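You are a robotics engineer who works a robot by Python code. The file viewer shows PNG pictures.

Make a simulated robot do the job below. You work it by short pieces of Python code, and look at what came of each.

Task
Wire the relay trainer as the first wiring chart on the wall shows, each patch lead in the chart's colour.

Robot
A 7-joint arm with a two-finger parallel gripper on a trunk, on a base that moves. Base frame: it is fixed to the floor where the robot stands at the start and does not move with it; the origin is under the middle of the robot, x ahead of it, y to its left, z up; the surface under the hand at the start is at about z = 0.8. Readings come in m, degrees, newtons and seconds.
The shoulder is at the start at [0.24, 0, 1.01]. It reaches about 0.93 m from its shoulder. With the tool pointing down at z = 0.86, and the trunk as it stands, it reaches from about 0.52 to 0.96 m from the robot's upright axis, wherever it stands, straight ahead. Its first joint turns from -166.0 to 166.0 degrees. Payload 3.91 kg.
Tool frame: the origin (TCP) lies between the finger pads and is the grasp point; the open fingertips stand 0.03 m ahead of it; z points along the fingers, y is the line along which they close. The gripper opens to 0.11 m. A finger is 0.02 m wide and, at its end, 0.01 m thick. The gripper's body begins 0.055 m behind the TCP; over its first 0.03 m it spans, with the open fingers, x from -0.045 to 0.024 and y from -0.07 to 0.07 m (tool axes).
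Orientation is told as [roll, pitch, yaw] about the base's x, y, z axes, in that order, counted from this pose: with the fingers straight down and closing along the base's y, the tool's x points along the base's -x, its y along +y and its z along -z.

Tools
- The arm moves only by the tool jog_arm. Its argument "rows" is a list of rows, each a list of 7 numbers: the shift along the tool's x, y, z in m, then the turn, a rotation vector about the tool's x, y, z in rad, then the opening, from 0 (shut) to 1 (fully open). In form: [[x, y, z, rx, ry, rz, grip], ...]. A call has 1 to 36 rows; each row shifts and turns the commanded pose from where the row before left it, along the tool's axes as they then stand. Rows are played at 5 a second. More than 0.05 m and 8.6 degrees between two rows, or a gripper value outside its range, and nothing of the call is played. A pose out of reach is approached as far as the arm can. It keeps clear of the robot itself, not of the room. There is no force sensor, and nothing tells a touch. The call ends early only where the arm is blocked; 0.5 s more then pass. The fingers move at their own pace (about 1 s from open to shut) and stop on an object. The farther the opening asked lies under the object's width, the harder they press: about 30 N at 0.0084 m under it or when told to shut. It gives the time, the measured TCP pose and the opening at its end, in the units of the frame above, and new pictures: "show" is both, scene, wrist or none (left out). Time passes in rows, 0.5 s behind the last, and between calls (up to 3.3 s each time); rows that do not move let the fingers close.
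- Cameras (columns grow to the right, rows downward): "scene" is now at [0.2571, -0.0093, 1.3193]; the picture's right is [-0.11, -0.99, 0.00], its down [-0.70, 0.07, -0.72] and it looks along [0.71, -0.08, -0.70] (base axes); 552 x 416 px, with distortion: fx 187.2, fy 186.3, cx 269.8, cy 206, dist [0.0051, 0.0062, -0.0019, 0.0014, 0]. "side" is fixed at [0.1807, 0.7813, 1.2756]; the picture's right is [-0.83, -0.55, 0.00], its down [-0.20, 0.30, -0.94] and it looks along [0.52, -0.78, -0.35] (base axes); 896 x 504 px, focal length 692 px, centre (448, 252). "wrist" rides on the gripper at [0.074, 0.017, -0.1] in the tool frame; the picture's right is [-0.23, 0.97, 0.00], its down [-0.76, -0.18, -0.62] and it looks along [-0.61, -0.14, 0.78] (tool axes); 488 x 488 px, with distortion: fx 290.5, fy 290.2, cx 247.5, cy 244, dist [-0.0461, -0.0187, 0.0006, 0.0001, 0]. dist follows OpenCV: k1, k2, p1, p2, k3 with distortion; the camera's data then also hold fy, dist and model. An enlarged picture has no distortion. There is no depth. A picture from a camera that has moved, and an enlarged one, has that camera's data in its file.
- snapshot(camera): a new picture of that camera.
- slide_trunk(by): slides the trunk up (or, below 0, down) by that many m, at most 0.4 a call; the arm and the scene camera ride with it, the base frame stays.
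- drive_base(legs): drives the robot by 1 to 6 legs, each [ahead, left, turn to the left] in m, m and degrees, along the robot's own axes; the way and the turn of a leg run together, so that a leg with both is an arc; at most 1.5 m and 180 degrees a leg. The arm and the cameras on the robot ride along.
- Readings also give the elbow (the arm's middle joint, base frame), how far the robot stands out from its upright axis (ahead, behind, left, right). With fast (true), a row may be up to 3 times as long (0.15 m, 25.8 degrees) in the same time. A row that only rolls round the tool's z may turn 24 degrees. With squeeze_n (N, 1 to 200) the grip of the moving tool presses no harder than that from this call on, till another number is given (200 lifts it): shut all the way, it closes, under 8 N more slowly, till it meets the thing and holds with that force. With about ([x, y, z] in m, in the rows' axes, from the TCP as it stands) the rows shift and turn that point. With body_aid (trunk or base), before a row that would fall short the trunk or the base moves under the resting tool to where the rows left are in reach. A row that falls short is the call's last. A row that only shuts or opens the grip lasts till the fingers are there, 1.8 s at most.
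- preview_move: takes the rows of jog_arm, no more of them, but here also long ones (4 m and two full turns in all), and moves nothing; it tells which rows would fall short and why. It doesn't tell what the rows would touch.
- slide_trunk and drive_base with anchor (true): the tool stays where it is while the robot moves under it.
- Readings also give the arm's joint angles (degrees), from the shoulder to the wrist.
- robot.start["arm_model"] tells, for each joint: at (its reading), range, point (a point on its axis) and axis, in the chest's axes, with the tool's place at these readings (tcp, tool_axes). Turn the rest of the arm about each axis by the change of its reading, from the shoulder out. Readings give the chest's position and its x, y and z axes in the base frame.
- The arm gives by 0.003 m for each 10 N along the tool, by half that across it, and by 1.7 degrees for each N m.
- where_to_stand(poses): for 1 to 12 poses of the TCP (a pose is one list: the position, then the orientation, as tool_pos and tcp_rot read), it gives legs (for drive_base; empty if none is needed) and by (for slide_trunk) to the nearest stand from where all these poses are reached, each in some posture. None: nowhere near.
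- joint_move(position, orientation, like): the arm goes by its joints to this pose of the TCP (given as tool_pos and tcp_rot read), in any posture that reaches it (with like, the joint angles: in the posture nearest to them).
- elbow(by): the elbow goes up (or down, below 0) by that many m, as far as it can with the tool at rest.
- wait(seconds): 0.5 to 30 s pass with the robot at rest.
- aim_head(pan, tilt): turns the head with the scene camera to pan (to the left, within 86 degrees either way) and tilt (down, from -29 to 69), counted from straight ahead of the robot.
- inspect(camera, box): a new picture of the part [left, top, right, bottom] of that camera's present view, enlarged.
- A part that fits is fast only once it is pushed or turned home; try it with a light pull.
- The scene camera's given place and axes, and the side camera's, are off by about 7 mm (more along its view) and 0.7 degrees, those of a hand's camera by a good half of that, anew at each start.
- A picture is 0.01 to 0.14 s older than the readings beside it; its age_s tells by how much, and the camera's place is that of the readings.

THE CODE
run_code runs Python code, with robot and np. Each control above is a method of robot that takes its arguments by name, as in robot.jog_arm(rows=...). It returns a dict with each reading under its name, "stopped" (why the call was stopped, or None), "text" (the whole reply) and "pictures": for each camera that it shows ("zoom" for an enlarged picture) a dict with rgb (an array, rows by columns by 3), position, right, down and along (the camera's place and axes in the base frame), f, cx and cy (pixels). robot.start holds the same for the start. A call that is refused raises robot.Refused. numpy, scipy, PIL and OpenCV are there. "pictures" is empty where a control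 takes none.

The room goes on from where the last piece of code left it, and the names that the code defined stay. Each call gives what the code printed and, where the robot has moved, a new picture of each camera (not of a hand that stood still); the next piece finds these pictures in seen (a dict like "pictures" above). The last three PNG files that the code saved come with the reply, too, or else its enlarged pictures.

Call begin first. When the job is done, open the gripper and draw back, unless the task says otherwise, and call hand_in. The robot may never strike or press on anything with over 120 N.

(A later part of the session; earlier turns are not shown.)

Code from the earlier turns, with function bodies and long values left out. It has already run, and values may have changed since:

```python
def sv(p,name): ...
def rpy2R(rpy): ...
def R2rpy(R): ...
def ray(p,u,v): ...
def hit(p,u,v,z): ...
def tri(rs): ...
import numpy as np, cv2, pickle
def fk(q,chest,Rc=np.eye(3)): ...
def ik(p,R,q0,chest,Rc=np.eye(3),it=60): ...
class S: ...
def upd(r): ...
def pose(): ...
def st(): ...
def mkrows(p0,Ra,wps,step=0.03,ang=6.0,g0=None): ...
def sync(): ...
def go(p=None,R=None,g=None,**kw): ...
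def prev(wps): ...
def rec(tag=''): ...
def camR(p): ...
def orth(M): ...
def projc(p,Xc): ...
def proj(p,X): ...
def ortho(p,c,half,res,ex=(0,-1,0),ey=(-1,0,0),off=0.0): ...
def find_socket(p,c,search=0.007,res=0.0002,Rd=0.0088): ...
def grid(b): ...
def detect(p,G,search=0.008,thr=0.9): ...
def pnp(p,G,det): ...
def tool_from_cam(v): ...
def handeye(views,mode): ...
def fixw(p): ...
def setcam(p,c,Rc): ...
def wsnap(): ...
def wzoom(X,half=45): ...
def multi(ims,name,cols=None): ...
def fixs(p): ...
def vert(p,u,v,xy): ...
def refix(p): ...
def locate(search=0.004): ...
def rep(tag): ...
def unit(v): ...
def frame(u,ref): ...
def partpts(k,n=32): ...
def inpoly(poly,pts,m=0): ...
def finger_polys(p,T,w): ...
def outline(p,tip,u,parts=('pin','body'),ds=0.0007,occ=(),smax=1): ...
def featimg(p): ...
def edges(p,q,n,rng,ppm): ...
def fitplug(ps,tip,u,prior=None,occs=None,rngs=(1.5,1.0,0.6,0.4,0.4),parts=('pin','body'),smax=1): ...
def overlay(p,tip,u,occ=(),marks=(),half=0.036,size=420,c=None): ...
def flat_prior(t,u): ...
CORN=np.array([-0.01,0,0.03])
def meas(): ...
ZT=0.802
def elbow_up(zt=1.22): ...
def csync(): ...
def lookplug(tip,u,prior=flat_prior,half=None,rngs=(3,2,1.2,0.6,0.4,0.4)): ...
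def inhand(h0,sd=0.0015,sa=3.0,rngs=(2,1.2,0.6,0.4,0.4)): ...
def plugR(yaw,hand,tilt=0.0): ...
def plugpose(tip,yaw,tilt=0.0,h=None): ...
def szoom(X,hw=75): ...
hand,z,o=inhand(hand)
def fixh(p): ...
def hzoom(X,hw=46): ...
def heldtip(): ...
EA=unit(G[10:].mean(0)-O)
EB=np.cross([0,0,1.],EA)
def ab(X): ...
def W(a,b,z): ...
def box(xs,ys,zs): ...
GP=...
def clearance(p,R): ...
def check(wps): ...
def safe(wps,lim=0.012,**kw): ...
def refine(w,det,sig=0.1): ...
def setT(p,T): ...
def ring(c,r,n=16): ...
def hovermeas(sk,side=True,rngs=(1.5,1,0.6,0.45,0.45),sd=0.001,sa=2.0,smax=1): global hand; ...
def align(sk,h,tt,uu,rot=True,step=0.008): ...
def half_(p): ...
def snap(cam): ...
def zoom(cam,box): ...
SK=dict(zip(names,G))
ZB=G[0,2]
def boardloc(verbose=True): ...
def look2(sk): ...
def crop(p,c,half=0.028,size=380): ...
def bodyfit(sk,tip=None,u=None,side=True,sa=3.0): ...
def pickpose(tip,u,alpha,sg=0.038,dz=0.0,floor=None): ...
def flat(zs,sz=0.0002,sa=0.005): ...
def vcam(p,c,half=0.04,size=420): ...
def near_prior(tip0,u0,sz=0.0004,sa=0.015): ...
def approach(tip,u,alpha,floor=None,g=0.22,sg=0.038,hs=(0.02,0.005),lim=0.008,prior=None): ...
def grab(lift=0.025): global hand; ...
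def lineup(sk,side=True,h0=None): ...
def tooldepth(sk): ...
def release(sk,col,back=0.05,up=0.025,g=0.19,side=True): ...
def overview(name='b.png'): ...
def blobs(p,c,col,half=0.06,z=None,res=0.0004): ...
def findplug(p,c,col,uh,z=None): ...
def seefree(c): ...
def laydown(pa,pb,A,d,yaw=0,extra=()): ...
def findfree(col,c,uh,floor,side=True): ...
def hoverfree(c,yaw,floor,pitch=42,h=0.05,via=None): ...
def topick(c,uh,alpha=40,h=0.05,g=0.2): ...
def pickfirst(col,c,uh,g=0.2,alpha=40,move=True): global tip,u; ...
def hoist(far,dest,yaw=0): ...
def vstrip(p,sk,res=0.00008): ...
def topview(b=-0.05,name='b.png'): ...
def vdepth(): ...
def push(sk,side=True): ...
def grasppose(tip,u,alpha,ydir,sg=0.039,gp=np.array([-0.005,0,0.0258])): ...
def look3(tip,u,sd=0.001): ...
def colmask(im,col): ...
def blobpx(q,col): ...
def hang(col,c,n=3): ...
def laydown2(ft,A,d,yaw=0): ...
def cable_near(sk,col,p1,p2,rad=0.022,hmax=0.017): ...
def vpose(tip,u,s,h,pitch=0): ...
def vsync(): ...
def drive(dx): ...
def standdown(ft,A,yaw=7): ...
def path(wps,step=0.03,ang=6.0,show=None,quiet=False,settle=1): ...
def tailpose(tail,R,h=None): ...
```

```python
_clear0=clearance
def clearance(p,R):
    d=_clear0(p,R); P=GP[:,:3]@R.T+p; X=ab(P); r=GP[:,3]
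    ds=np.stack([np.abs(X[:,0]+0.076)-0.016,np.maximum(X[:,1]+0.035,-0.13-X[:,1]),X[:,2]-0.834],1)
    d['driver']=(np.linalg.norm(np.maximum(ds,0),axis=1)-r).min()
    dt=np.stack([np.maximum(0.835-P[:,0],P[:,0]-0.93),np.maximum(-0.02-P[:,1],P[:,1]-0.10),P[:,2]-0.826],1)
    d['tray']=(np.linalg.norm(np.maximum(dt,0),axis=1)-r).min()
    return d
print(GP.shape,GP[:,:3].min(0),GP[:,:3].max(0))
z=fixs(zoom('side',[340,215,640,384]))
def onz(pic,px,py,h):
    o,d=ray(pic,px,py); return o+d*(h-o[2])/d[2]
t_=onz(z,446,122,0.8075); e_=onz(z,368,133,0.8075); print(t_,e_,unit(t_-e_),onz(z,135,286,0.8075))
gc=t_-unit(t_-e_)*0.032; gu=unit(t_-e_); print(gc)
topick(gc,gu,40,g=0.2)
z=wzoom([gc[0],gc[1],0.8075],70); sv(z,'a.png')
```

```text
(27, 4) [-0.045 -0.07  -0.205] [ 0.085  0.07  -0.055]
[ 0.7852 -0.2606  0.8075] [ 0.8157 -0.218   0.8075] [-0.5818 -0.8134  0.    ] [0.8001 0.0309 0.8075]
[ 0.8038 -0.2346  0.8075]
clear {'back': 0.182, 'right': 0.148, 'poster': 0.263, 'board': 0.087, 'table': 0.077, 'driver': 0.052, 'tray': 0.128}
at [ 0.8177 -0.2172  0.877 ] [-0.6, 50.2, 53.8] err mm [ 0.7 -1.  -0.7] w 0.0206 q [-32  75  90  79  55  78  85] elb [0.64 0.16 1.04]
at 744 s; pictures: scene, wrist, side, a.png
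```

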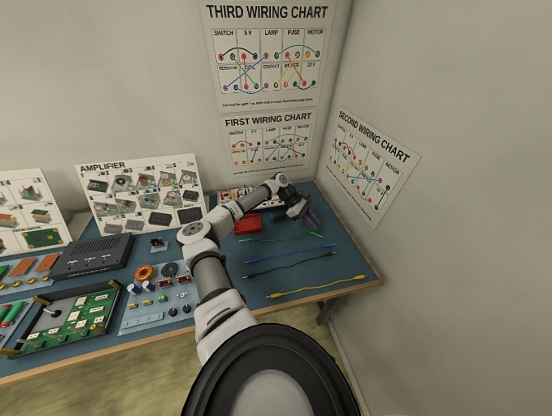

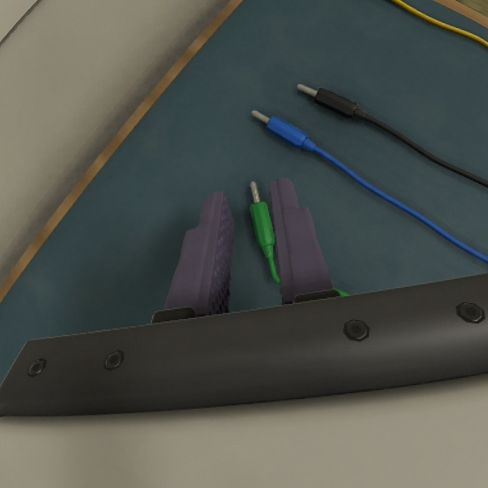

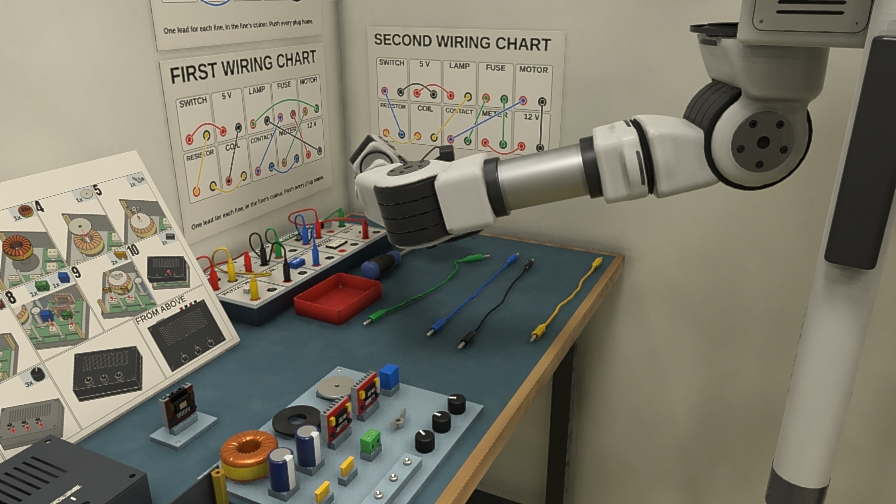

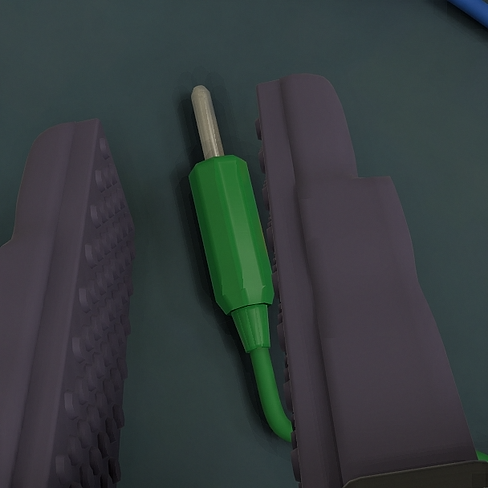

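```python
elbow_up(1.17)
pickfirst('green',gc,gu,g=0.2,alpha=40,move=False)
```

```text
elbow [0.667 0.125 1.171]
blob [ 0.8022 -0.2397  0.8075] [-0.5524 -0.8336 -0.    ] 301 off [-2. -5.]
plug tip [ 0.7875 -0.2632  0.8078] u [-0.5334 -0.8459  0.0046] inl [(138, 151)] moved [2.9 3.2 0.3]
plug tip [ 0.787  -0.264   0.8076] u [-0.5326 -0.8463  0.0008] inl [(132, 149)] moved [-0.5 -0.7 -0.1]
plug tip [ 0.7877 -0.2633  0.8077] u [-0.5335 -0.8458  0.0033] inl [(133, 150)] moved [0.7 0.7 0.1]
corner [ 0.8087 -0.2305  0.8008] grasp pt in tool [-4.2  0.3 26.3] elbow [0.6679, 0.1248, 1.1412]
q [-24.5, 92.4, 122.8, 76.7, 20.1, 59.2, 106.2]
width 0.0104
in hand tip [20.974   0.6287 54.706 ] u [0.6538 0.0031 0.7567] alpha 40.8 grasp pt [-3.8697  0.5106 25.9523] [(75, 85)]
at 752 s; pictures: scene, wrist, side, c.png
```

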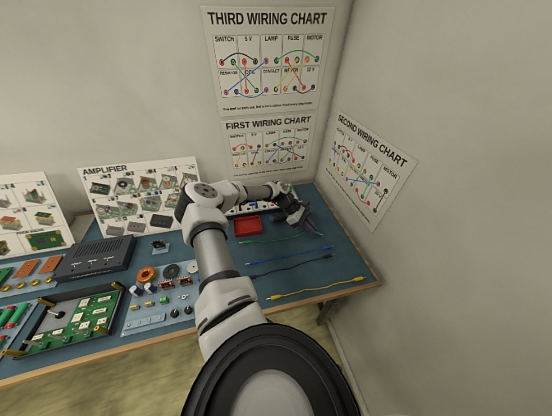

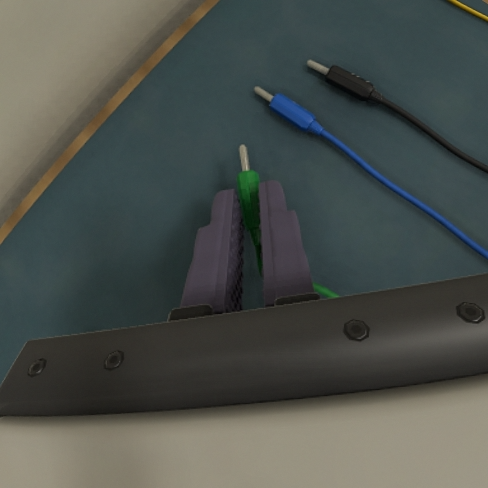

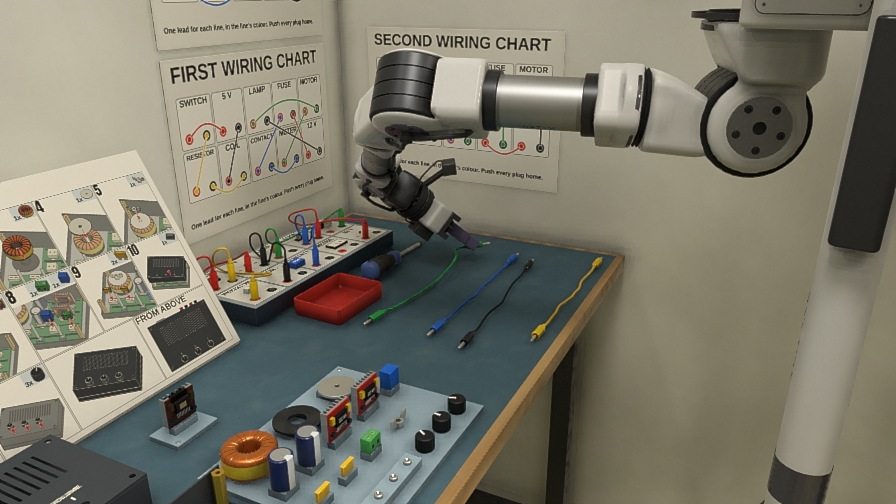

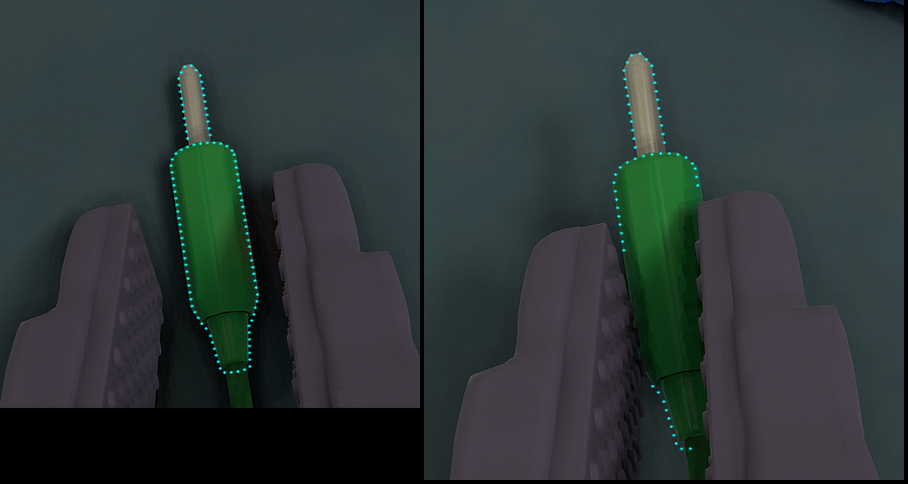

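```python
A=W(-0.145,-0.175,ZT); print(A)
hoist((0.78,0.04),(A[0],A[1]),yaw=10)
upd(robot.wait(seconds=4)); c=heldtip()-[0,0,0.19]; a,b=seefree(c); multi([a,b],'a.png'); print(heldtip())
```

```text
[ 0.8516 -0.21    0.802 ]
clear {'back': 0.213, 'right': 0.104, 'poster': 0.259, 'board': 0.08, 'table': 0.065, 'driver': 0.043, 'tray': 0.115}
at [ 0.8327 -0.2161  1.1405] [-0.8, -40.8, 10.3] err mm [ 0.6 -2.2  0.4] w 0.0104 q [-27 112  80 110 106  94  87] elb [0.64 0.12 1.27]
[ 0.8521 -0.2121  1.0854]
at 767 s; pictures: scene, wrist, side, a.png
```

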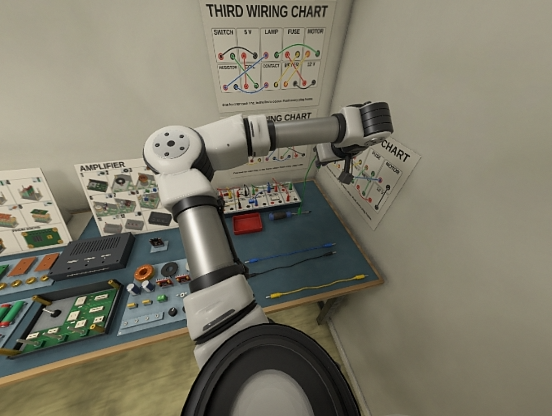

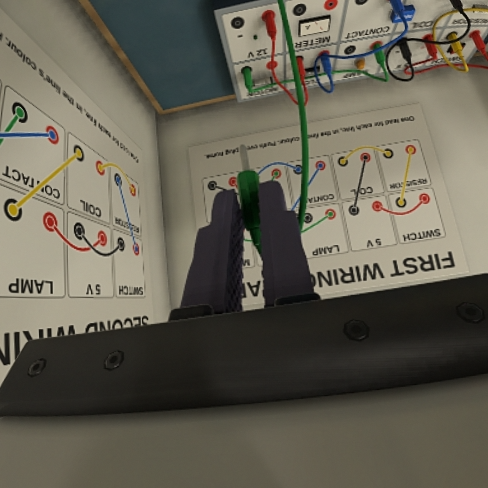

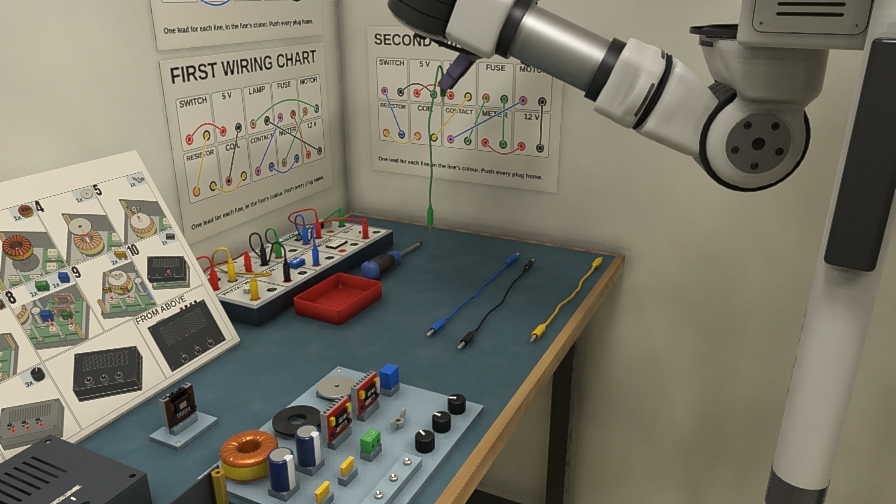

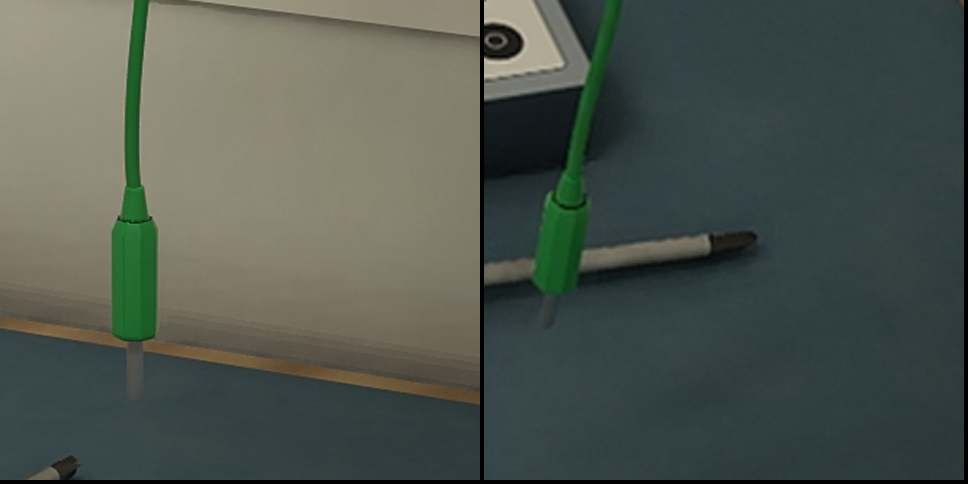

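```python
ft,e=tri([ray(S.fa,135,400),ray(S.fb,547-484,326)]); print(ft,e,ft-heldtip())
A=W(-0.148,-0.17,ZT); d=0.2*EA+0.98*EB
laydown2(ft,A,d,yaw=10); print(heldtip()); sv(szoom(A+d*0.04,100),'a.png'); sv(hzoom(A+d*0.04),'b.png')
```

```text
[ 0.8557 -0.1713  0.8642] [np.float64(0.00017675138557111172), np.float64(0.000176751385571105)] [ 0.0036  0.0408 -0.2212]
[ 0.8497 -0.1779  0.9601]
at 780 s; pictures: scene, wrist, side, a.png, b.png
```

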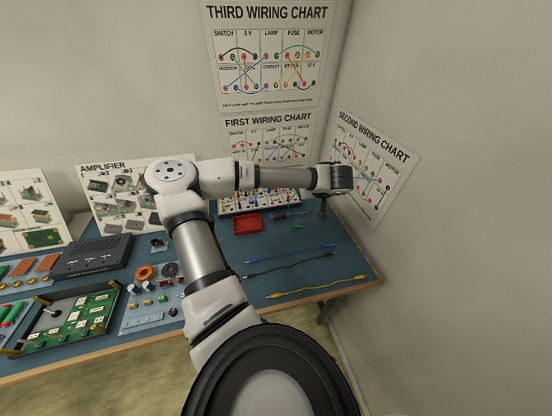

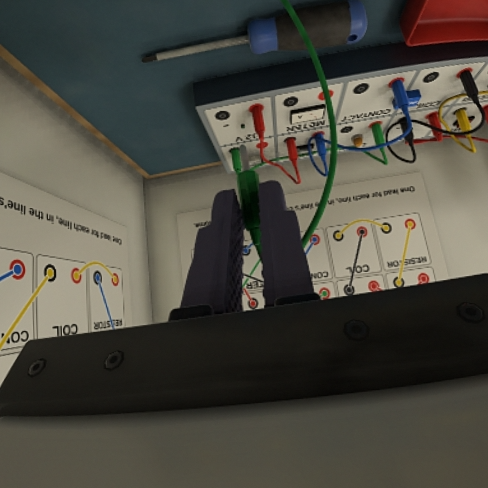

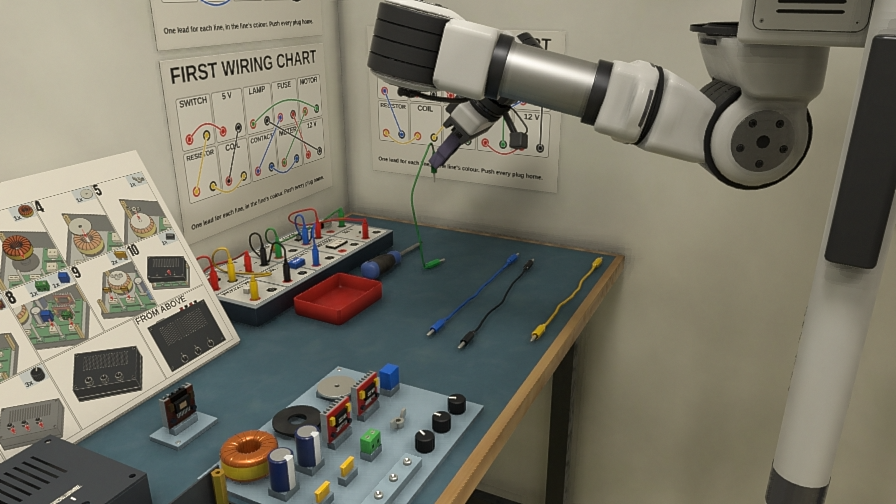

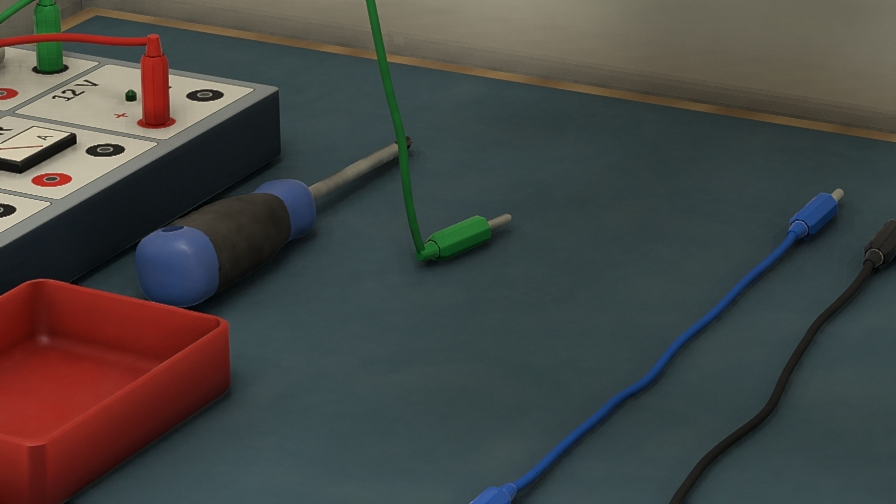

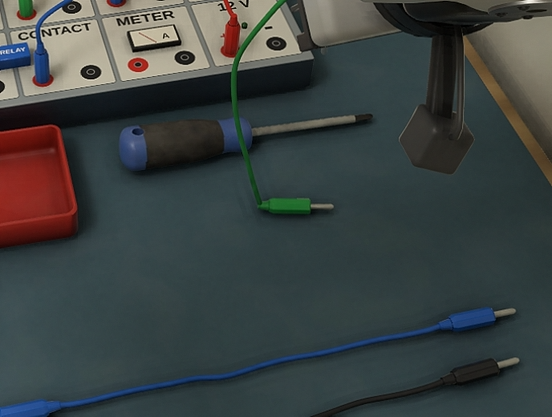

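```python
csync(); safe([plugpose(SK['F6']+[-0.05,-0.03,0.07],8),plugpose(SK['F6']+[0,0,0.035],8),plugpose(SK['F6']+[0,0,0.025],8)],step=0.008,settle=3)
overview('b.png'); lineup('F6')
```

```text
clear {'back': 0.211, 'right': 0.144, 'poster': 0.238, 'board': 0.116, 'table': 0.119, 'driver': 0.105, 'tray': 0.108}
at [ 0.9619 -0.0756  0.9153] [0.0, -40.8, 8.4] err mm [ 0.4  2.8 -0.2] w 0.0104 q [-38  96 103 101 129  66  96] elb [0.63 0.2  1.16]
  sockets ['F6', 'F7', 'B5', 'B8', 'F3', 'F9'] corr mm [-0.   0.2  0.3] maxres 1.9
  tip-socket mm [ 2.18  3.58 24.45] tilt deg [-0.8  0.2] inl [(67, 87), (51, 81)] hand tip [20.4  0.5 56.8] alpha 41.5
  sockets ['F5', 'F6', 'F7', 'B5', 'B8', 'F3', 'F9'] corr mm [-0.5 -0.1 -0.1] maxres 2.2
  tip-socket mm [-2.98 -1.38  9.1 ] tilt deg [-0.2  0.3] inl [(67, 84), (62, 81)] hand tip [20.5  0.5 56.7] alpha 41.9
  sockets ['F5', 'F7', 'B5', 'B8', 'F3', 'F9'] corr mm [0.5 0.1 0.1] maxres 1.6
  tip-socket mm [0.88 1.02 2.49] tilt deg [0.2 0.3] inl [(70, 85), (65, 80)] hand tip [20.4  0.5 56.7] alpha 41.5
  sockets ['F5', 'F7', 'B5', 'B8', 'F3', 'F9'] corr mm [-0.7 -0.4  0.3] maxres 1.6
  tip-socket mm [ 0.73 -0.63  2.33] tilt deg [0.1 0.4] inl [(70, 84), (61, 80)] hand tip [20.4  0.6 56.7] alpha 41.6
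at 789 s; pictures: scene, wrist, side, b.png, a.png
```

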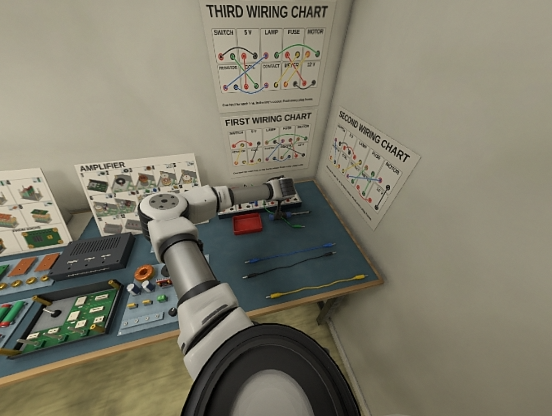

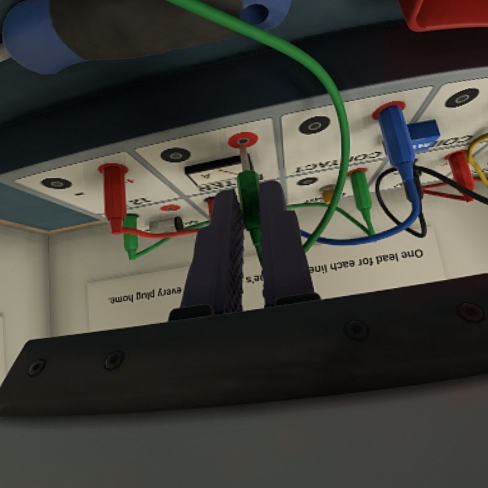

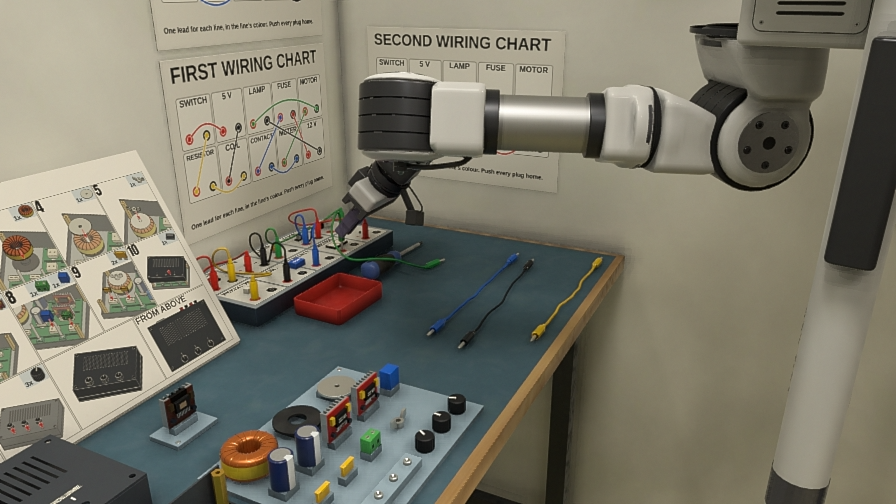

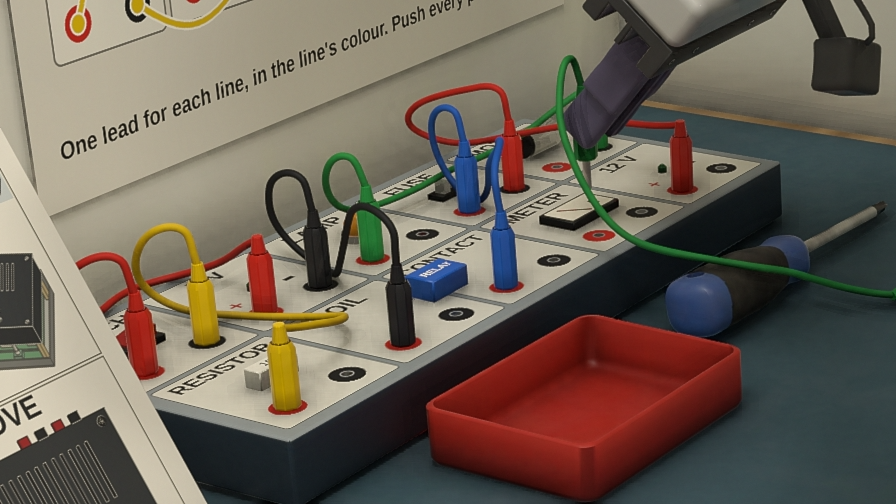

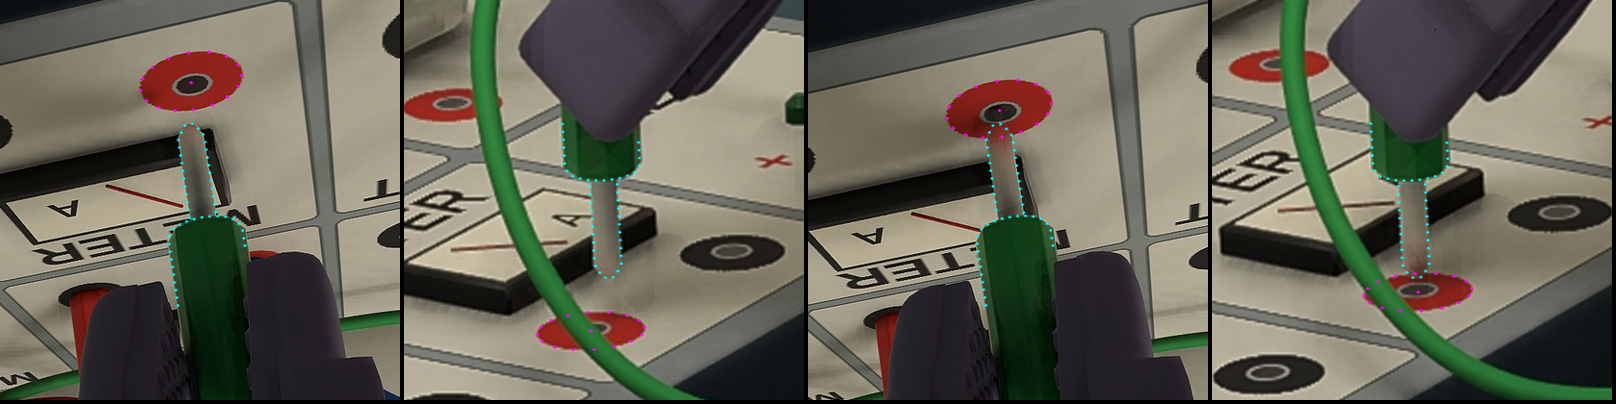

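```python
push('F6'); release('F6','green'); overview('b.png'); sv(hzoom(W(-0.1,-0.1,ZT)),'c.png')
```

```text
depths [5.7, 12.0, 17.0, 17.3] last cmd 25 under light pull 16.5
at [ 0.9266 -0.0825  0.936 ] [-0.5, -41.9, 8.6] err mm [ 0.7  0.8 -0.6] w 0.0214 q [-41  99 101 109 128  70  92] elb [0.62 0.21 1.17]
  depth mm 16.33 tilt [ 0.  -0.2] [(93, 105), (84, 102)] tool says [-31.5  -3.7  45.4] cmd [-33.   -4.6  45.3]
at 799 s; pictures: scene, wrist, side, a.png, b.png, c.png
```

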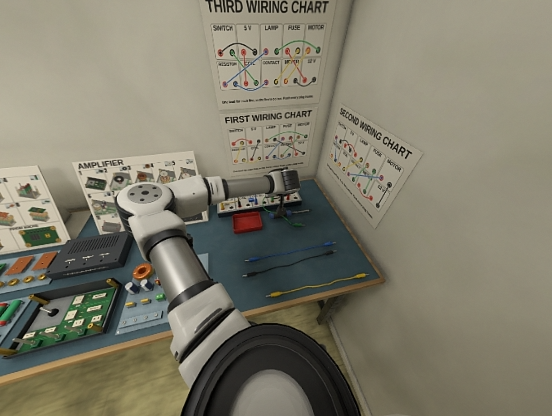

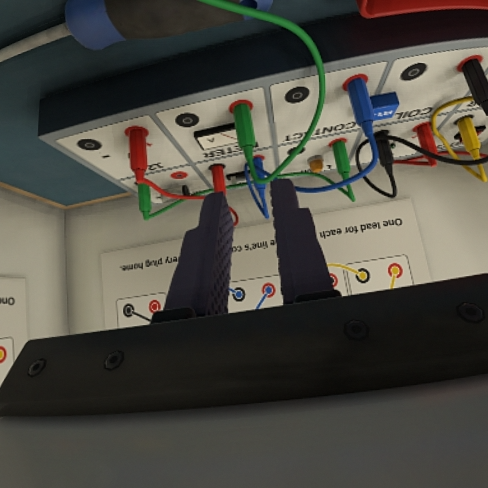

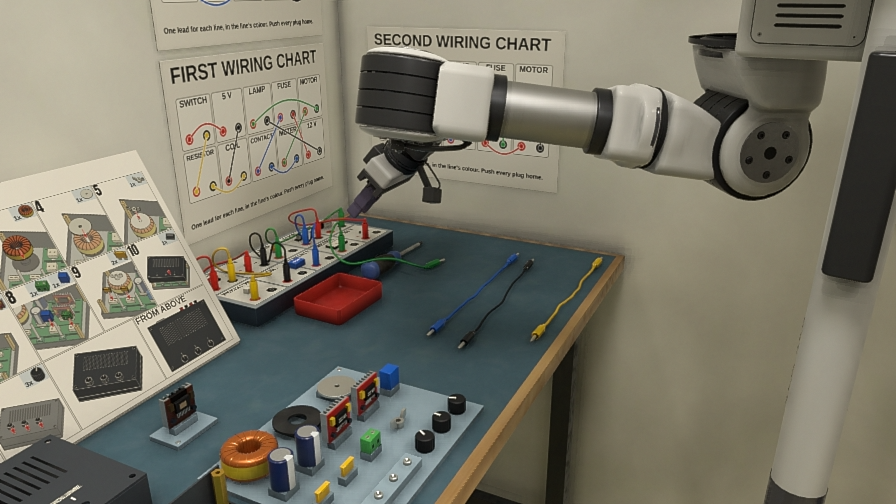

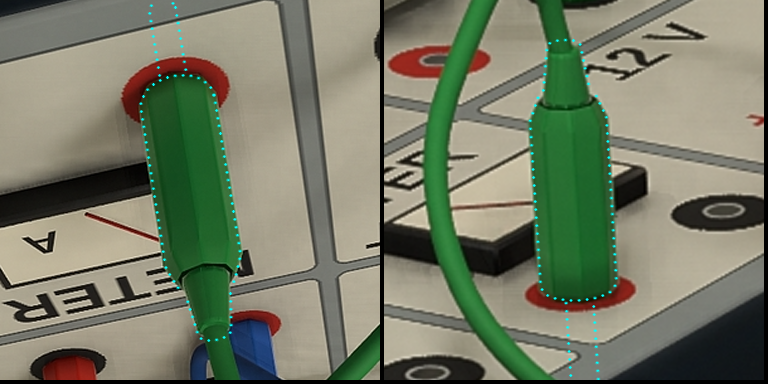

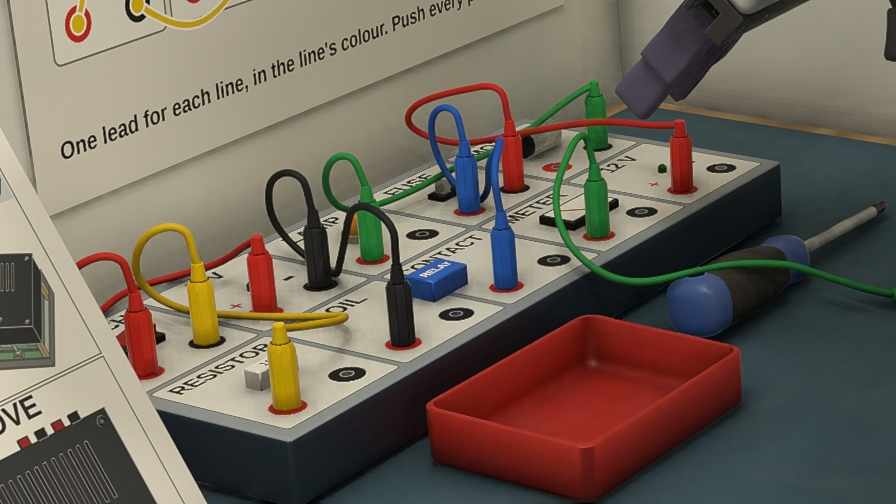

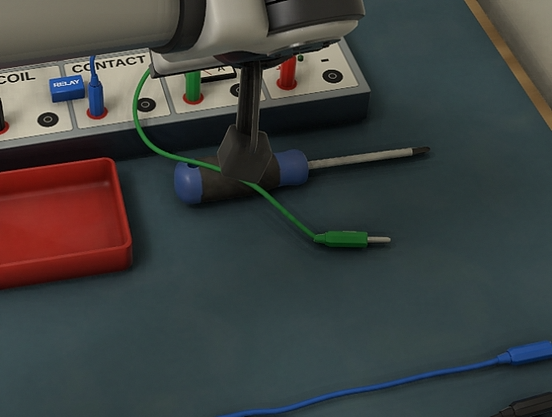

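```python
def strips(ks,name='a.png'):
    ims=[vstrip(szoom(SK[k]+[0,0,0.02]),k,0.00012) for k in ks]
    multi(ims,name)
strips(['B0','F2','F4','F6','F8','B7'])
```

```text
at 799 s; pictures: a.png
```

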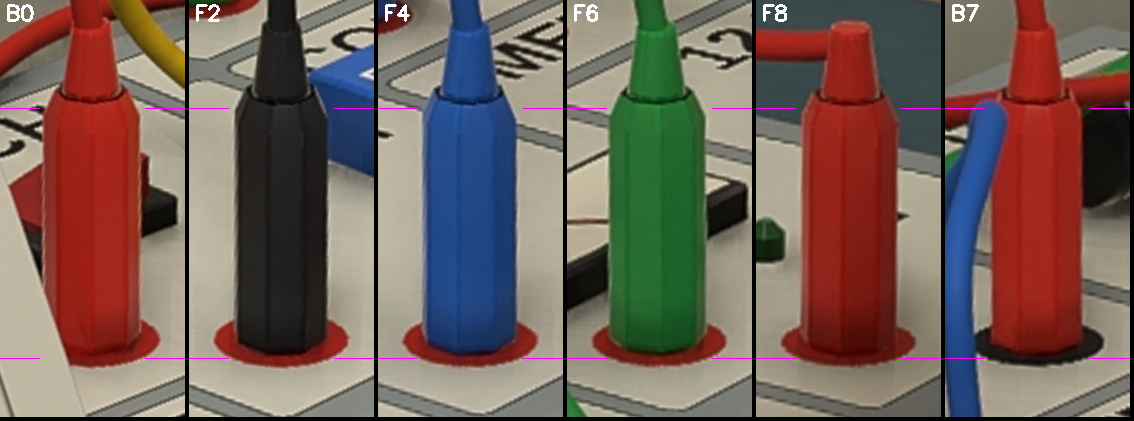

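```python
hoverfree((0.851,-0.178),85,ZT,pitch=48,via=[(S.p+[-0.04,-0.02,0.035],None,0.25),([0.87,-0.14,0.97],rpy2R([0,5,50]),0.25)])
tip,u=findfree('green',(0.85,-0.182),np.array([-0.12,-0.99,0]),ZT)
```

```text
clear {'back': 0.221, 'right': 0.183, 'poster': 0.211, 'board': 0.071, 'table': 0.081, 'driver': 0.05, 'tray': 0.09}
at [ 0.8521 -0.1623  0.8782] [-0.2, 48.0, 85.1] err mm [-0.3  0.2 -1.3] w 0.0332 q [-46  67  84  92  74  67  57] elb [0.58 0.22 0.99]
elbow [0.626 0.191 1.195]
blob [ 0.8515 -0.1712  0.809 ] [-0.1168 -0.9931  0.    ] 368 off [ 2. 11.]
  hyp 0 [ 0.8476 -0.2038  0.807 ] [-0.1235 -0.9923 -0.0037] [(151, 153)] [(146, 152), (77, 119)]
  hyp 10.5 [ 0.8476 -0.2038  0.8069] [-0.1234 -0.9923 -0.0058] [(136, 149)] [(145, 152), (77, 119)]
at 806 s; pictures: scene, wrist, side, a.png
```

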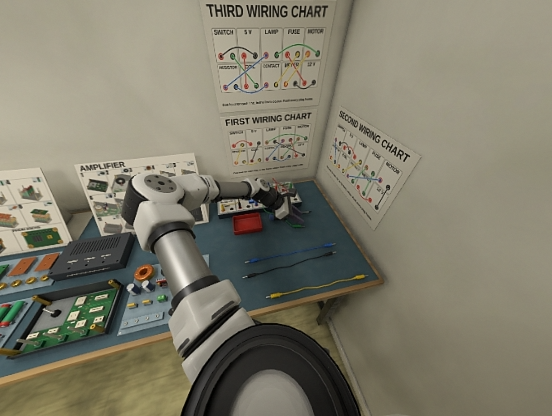

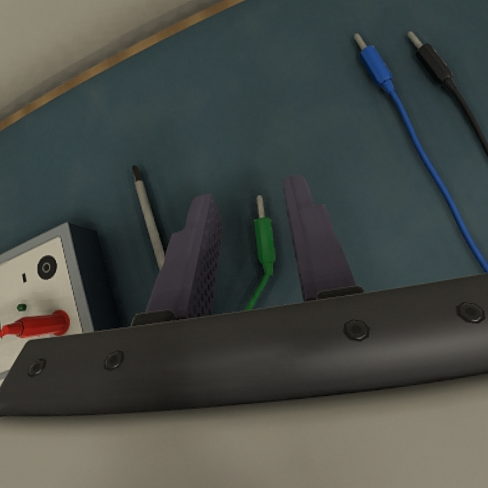

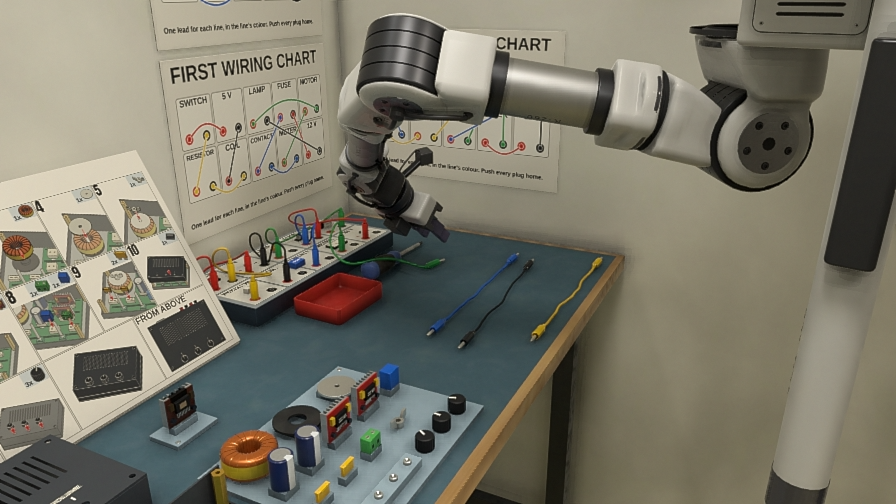

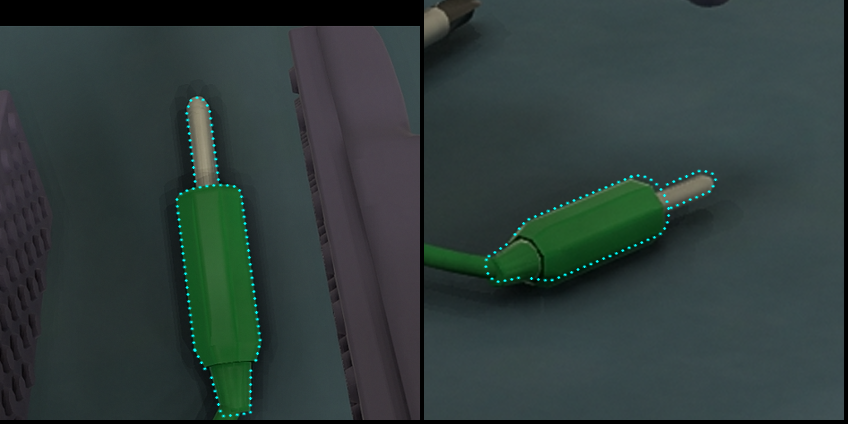

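```python
for al in (40,43,46,50): print(al,{k:round(float(v),3) for k,v in clearance(*pickpose(tip,u,al)).items()})
tip,u=approach(tip,u,44,g=0.2,sg=0.038,hs=(0.022,0.007),prior=flat(ZT),lim=0.007)
multi(S.ov[-2:],'a.png'); sv(szoom(tip-u*0.07,90),'b.png')
```

```text
40 {'back': 0.225, 'right': 0.248, 'poster': 0.176, 'board': 0.029, 'table': 0.027, 'driver': 0.006, 'tray': 0.039}
43 {'back': 0.227, 'right': 0.242, 'poster': 0.186, 'board': 0.031, 'table': 0.031, 'driver': 0.007, 'tray': 0.046}
46 {'back': 0.229, 'right': 0.233, 'poster': 0.197, 'board': 0.033, 'table': 0.036, 'driver': 0.008, 'tray': 0.053}
50 {'back': 0.232, 'right': 0.222, 'poster': 0.212, 'board': 0.036, 'table': 0.042, 'driver': 0.012, 'tray': 0.063}
plug tip [ 0.8483 -0.2041  0.8076] u [-0.1272 -0.9919  0.0017] inl [(149, 152)] moved [ 0.7 -0.2  0.6]
plug tip [ 0.8483 -0.2036  0.8076] u [-0.1249 -0.9922  0.0025] inl [(147, 151)] moved [0.1 0.4 0. ]
{'back': np.float64(0.225), 'right': np.float64(0.24), 'poster': np.float64(0.188), 'board': np.float64(0.03), 'table': np.float64(0.032), 'driver': np.float64(0.006), 'tray': np.float64(0.048)} every row is in reach
Traceback (most recent call last):
  File "code115", line 2, in <module>
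    tip,u=approach(tip,u,44,g=0.2,sg=0.038,hs=(0.022,0.007),prior=flat(ZT),lim=0.007)
          ~~~~~~~~^^^^^^^^^^^^^^^^^^^^^^^^^^^^^^^^^^^^^^^^^^^^^^^^^^^^^^^^^^^^^^^^^^^
  File "code39", line 13, in approach
    safe([(p,R,g)],lim=lim,step=0.005,settle=2,quiet=True)
    ~~~~^^^^^^^^^^^^^^^^^^^^^^^^^^^^^^^^^^^^^^^^^^^^^^^^^^
  File "code28", line 26, in safe
    print({k:round(v,3) for k,v in c.items()},t); raise RuntimeError('not safe')
                                                  ^^^^^^^^^^^^^^^^^^^^^^^^^^^^^^
RuntimeError: not safe
at 809 s; pictures: scene, wrist, side, 1516_zoom.png, 1521_zoom.png
```

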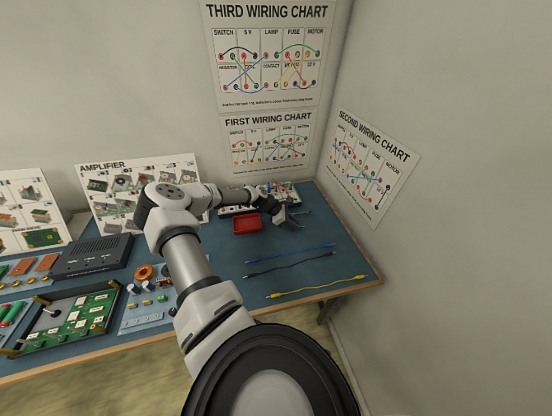

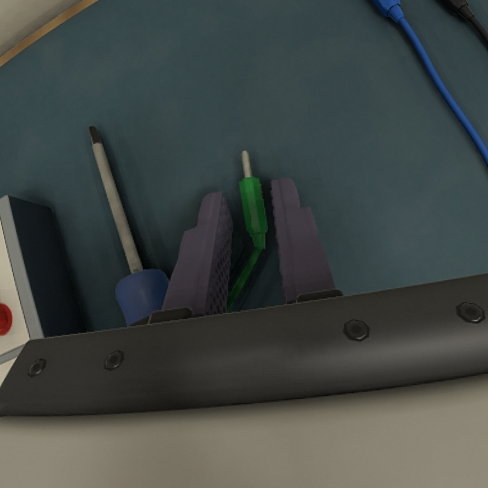

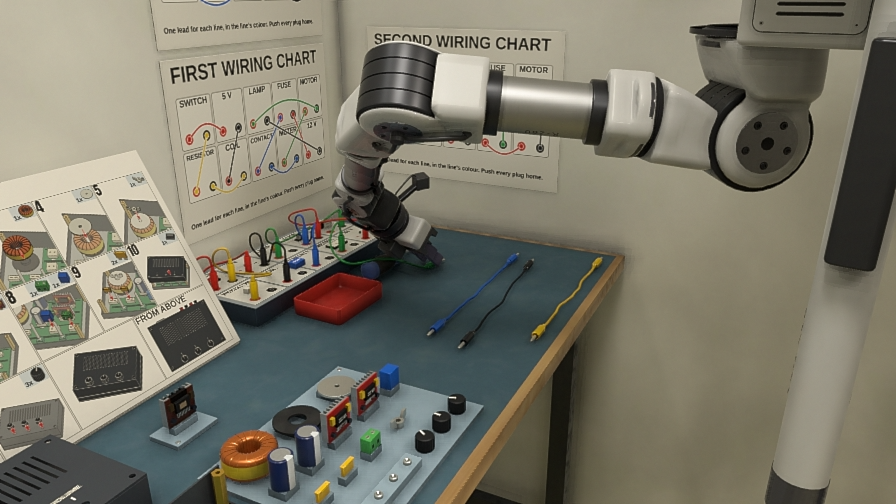

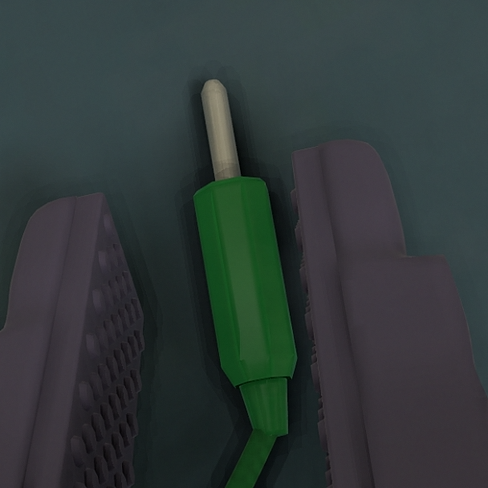

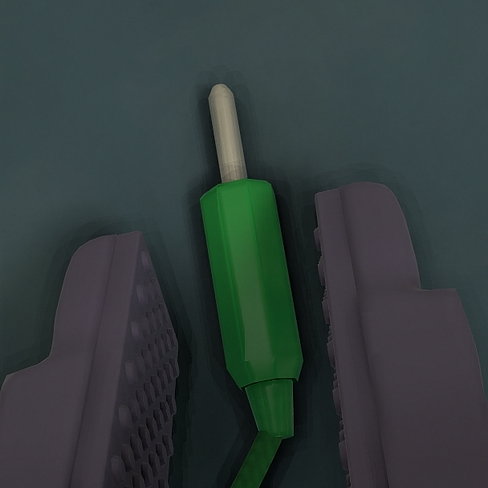

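```python
sv(szoom(W(-0.09,-0.08,0.835),70),'a.png'); sv(hzoom(W(-0.1,-0.09,0.83)),'b.png'); print(GP)
```

```text
[[-0.024 -0.07  -0.055  0.   ]
 [-0.024 -0.07  -0.105  0.   ]
 [-0.024 -0.035 -0.055  0.   ]
 [-0.024 -0.035 -0.105  0.   ]
 [-0.024  0.    -0.055  0.   ]
 [-0.024  0.    -0.105  0.   ]
 [-0.024  0.035 -0.055  0.   ]
 [-0.024  0.035 -0.105  0.   ]
 [-0.024  0.07  -0.055  0.   ]
 [-0.024  0.07  -0.105  0.   ]
 [ 0.024 -0.07  -0.055  0.   ]
 [ 0.024 -0.07  -0.105  0.   ]
 [ 0.024 -0.035 -0.055  0.   ]
 [ 0.024 -0.035 -0.105  0.   ]
 [ 0.024  0.    -0.055  0.   ]
 [ 0.024  0.    -0.105  0.   ]
 [ 0.024  0.035 -0.055  0.   ]
 [ 0.024  0.035 -0.105  0.   ]
 [ 0.024  0.07  -0.055  0.   ]
 [ 0.024  0.07  -0.105  0.   ]
 [-0.045 -0.02  -0.055  0.   ]
 [-0.045 -0.02  -0.1    0.   ]
 [-0.045  0.02  -0.055  0.   ]
 [-0.045  0.02  -0.1    0.   ]
 [ 0.085  0.02  -0.112  0.024]
 [ 0.     0.    -0.135  0.042]
 [ 0.     0.    -0.205  0.062]]
at 809 s; pictures: a.png, b.png
```

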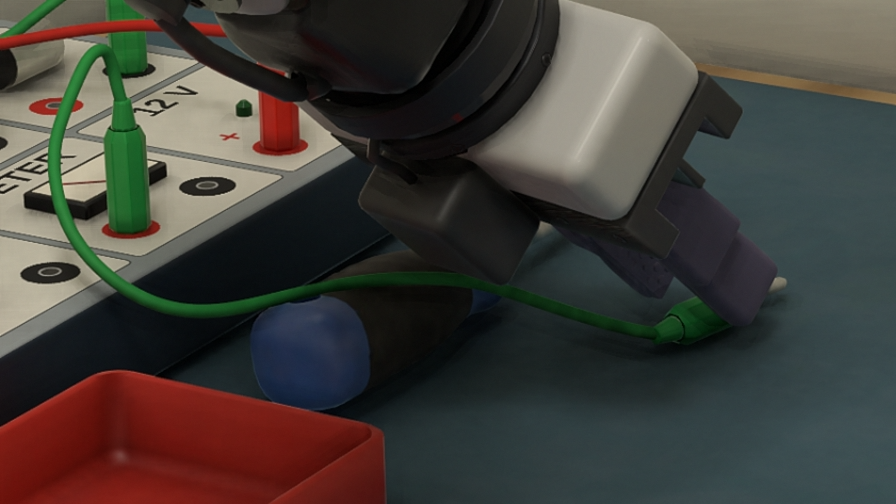

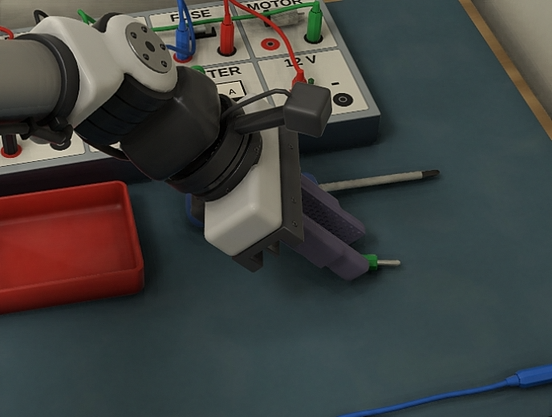

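```python
tip=np.array([0.8483,-0.2036,0.8076]); u=unit([-0.1249,-0.9922,0.0025])
tip,u=approach(tip,u,48,g=0.2,sg=0.037,hs=(0.007,),prior=flat(ZT),lim=0.007)
multi(S.ov[-2:],'a.png'); sv(szoom(W(-0.09,-0.09,0.83),70),'b.png')
```

```text
plug tip [ 0.8478 -0.2035  0.8076] u [-0.126  -0.992   0.0021] inl [(148, 152)] moved [-0.5  0.1 -0. ]
plug tip [ 0.8486 -0.2034  0.8075] u [-0.126 -0.992  0.001] inl [(150, 152)] moved [ 0.8  0.1 -0.1]
corner [ 0.8539 -0.1671  0.8006] grasp pt in tool [-6.3  0.7 24.1] elbow [0.6425, 0.177, 1.1796]
at 811 s; pictures: scene, wrist, side, a.png, b.png
```

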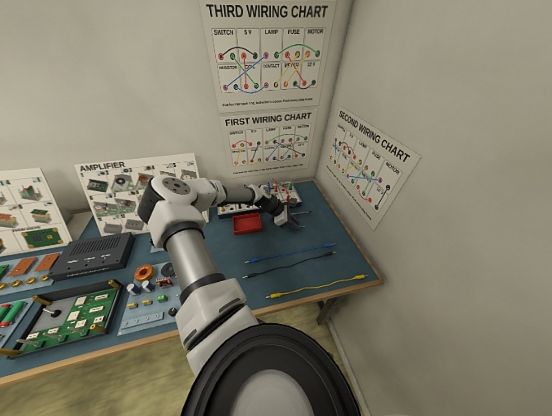

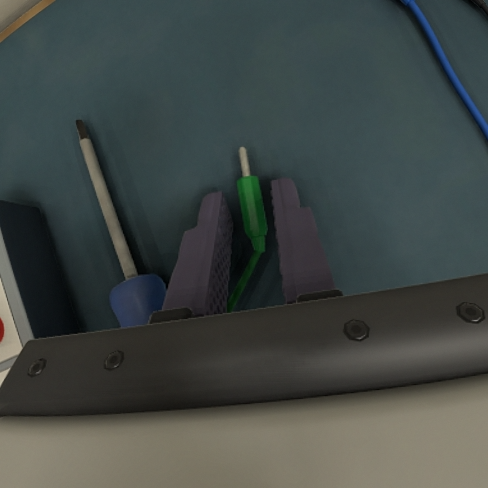

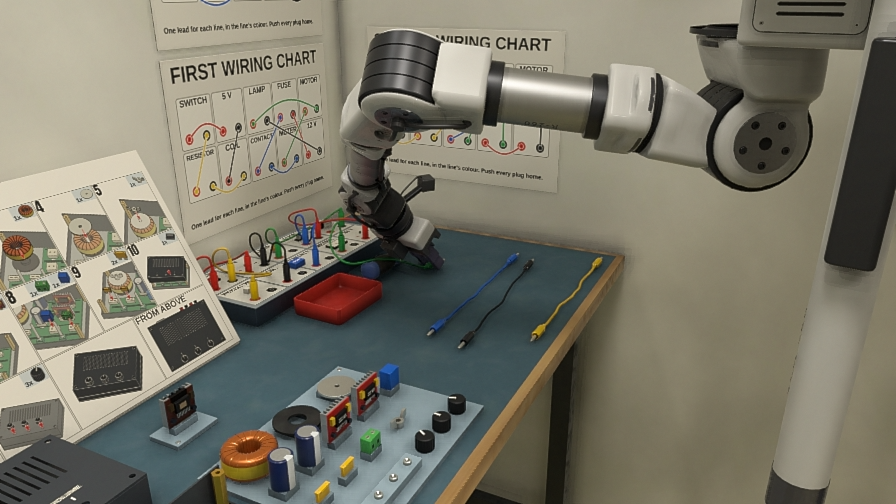

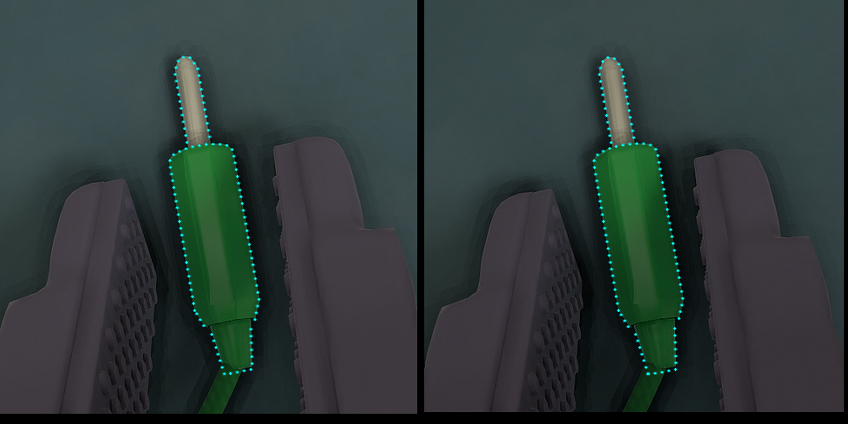

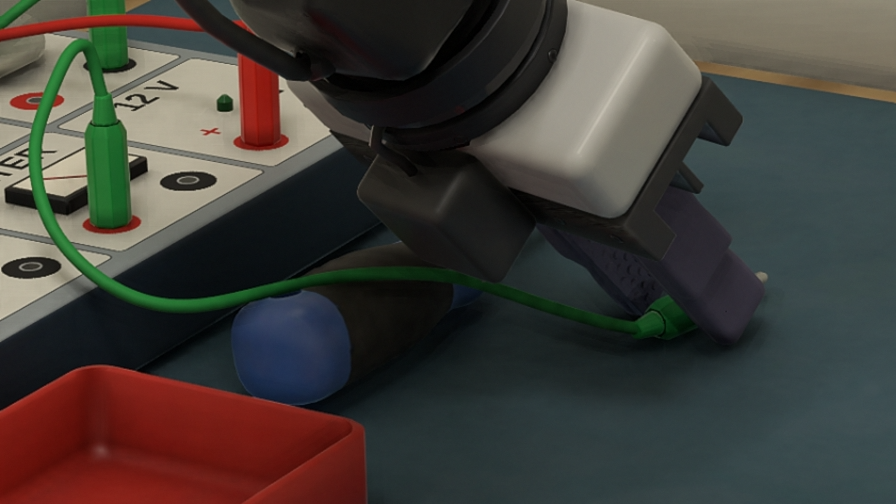

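```python
o=grab(); multi([o],'a.png')
assert 0.009<S.last['grip_width']<0.0112
Rf=plugR(10,hand)
wps=[tailpose([0.87,-0.145,0.93],rpy2R([0,30,80])),tailpose([0.92,-0.13,1.02],rpy2R([0,-5,55])),tailpose([0.99,-0.12,1.06],rpy2R([0,-35,25])),tailpose([1.07,-0.125,1.05],Rf)]
safe(wps,step=0.012,ang=5,settle=4,lim=0.01); sv(szoom(W(0.04,-0.08,0.93),140),'b.png')
```

```text
width 0.0096
in hand tip [21.2927  0.4724 51.1137] u [0.7497 0.0063 0.6617] alpha 48.6 grasp pt [-7.1965  0.232  25.968 ] [(80, 81)]
clear {'back': 0.142, 'right': 0.144, 'poster': 0.216, 'board': 0.06, 'table': 0.074, 'driver': 0.042, 'tray': 0.08}
at [ 1.0457 -0.1286  1.0447] [0.1, -48.6, 9.8] err mm [-0.5  0.8 -0.1] w 0.0096 q [-25 106 101  82 120  65 102] elb [0.66 0.11 1.22]
at 822 s; pictures: scene, wrist, side, a.png, b.png
```

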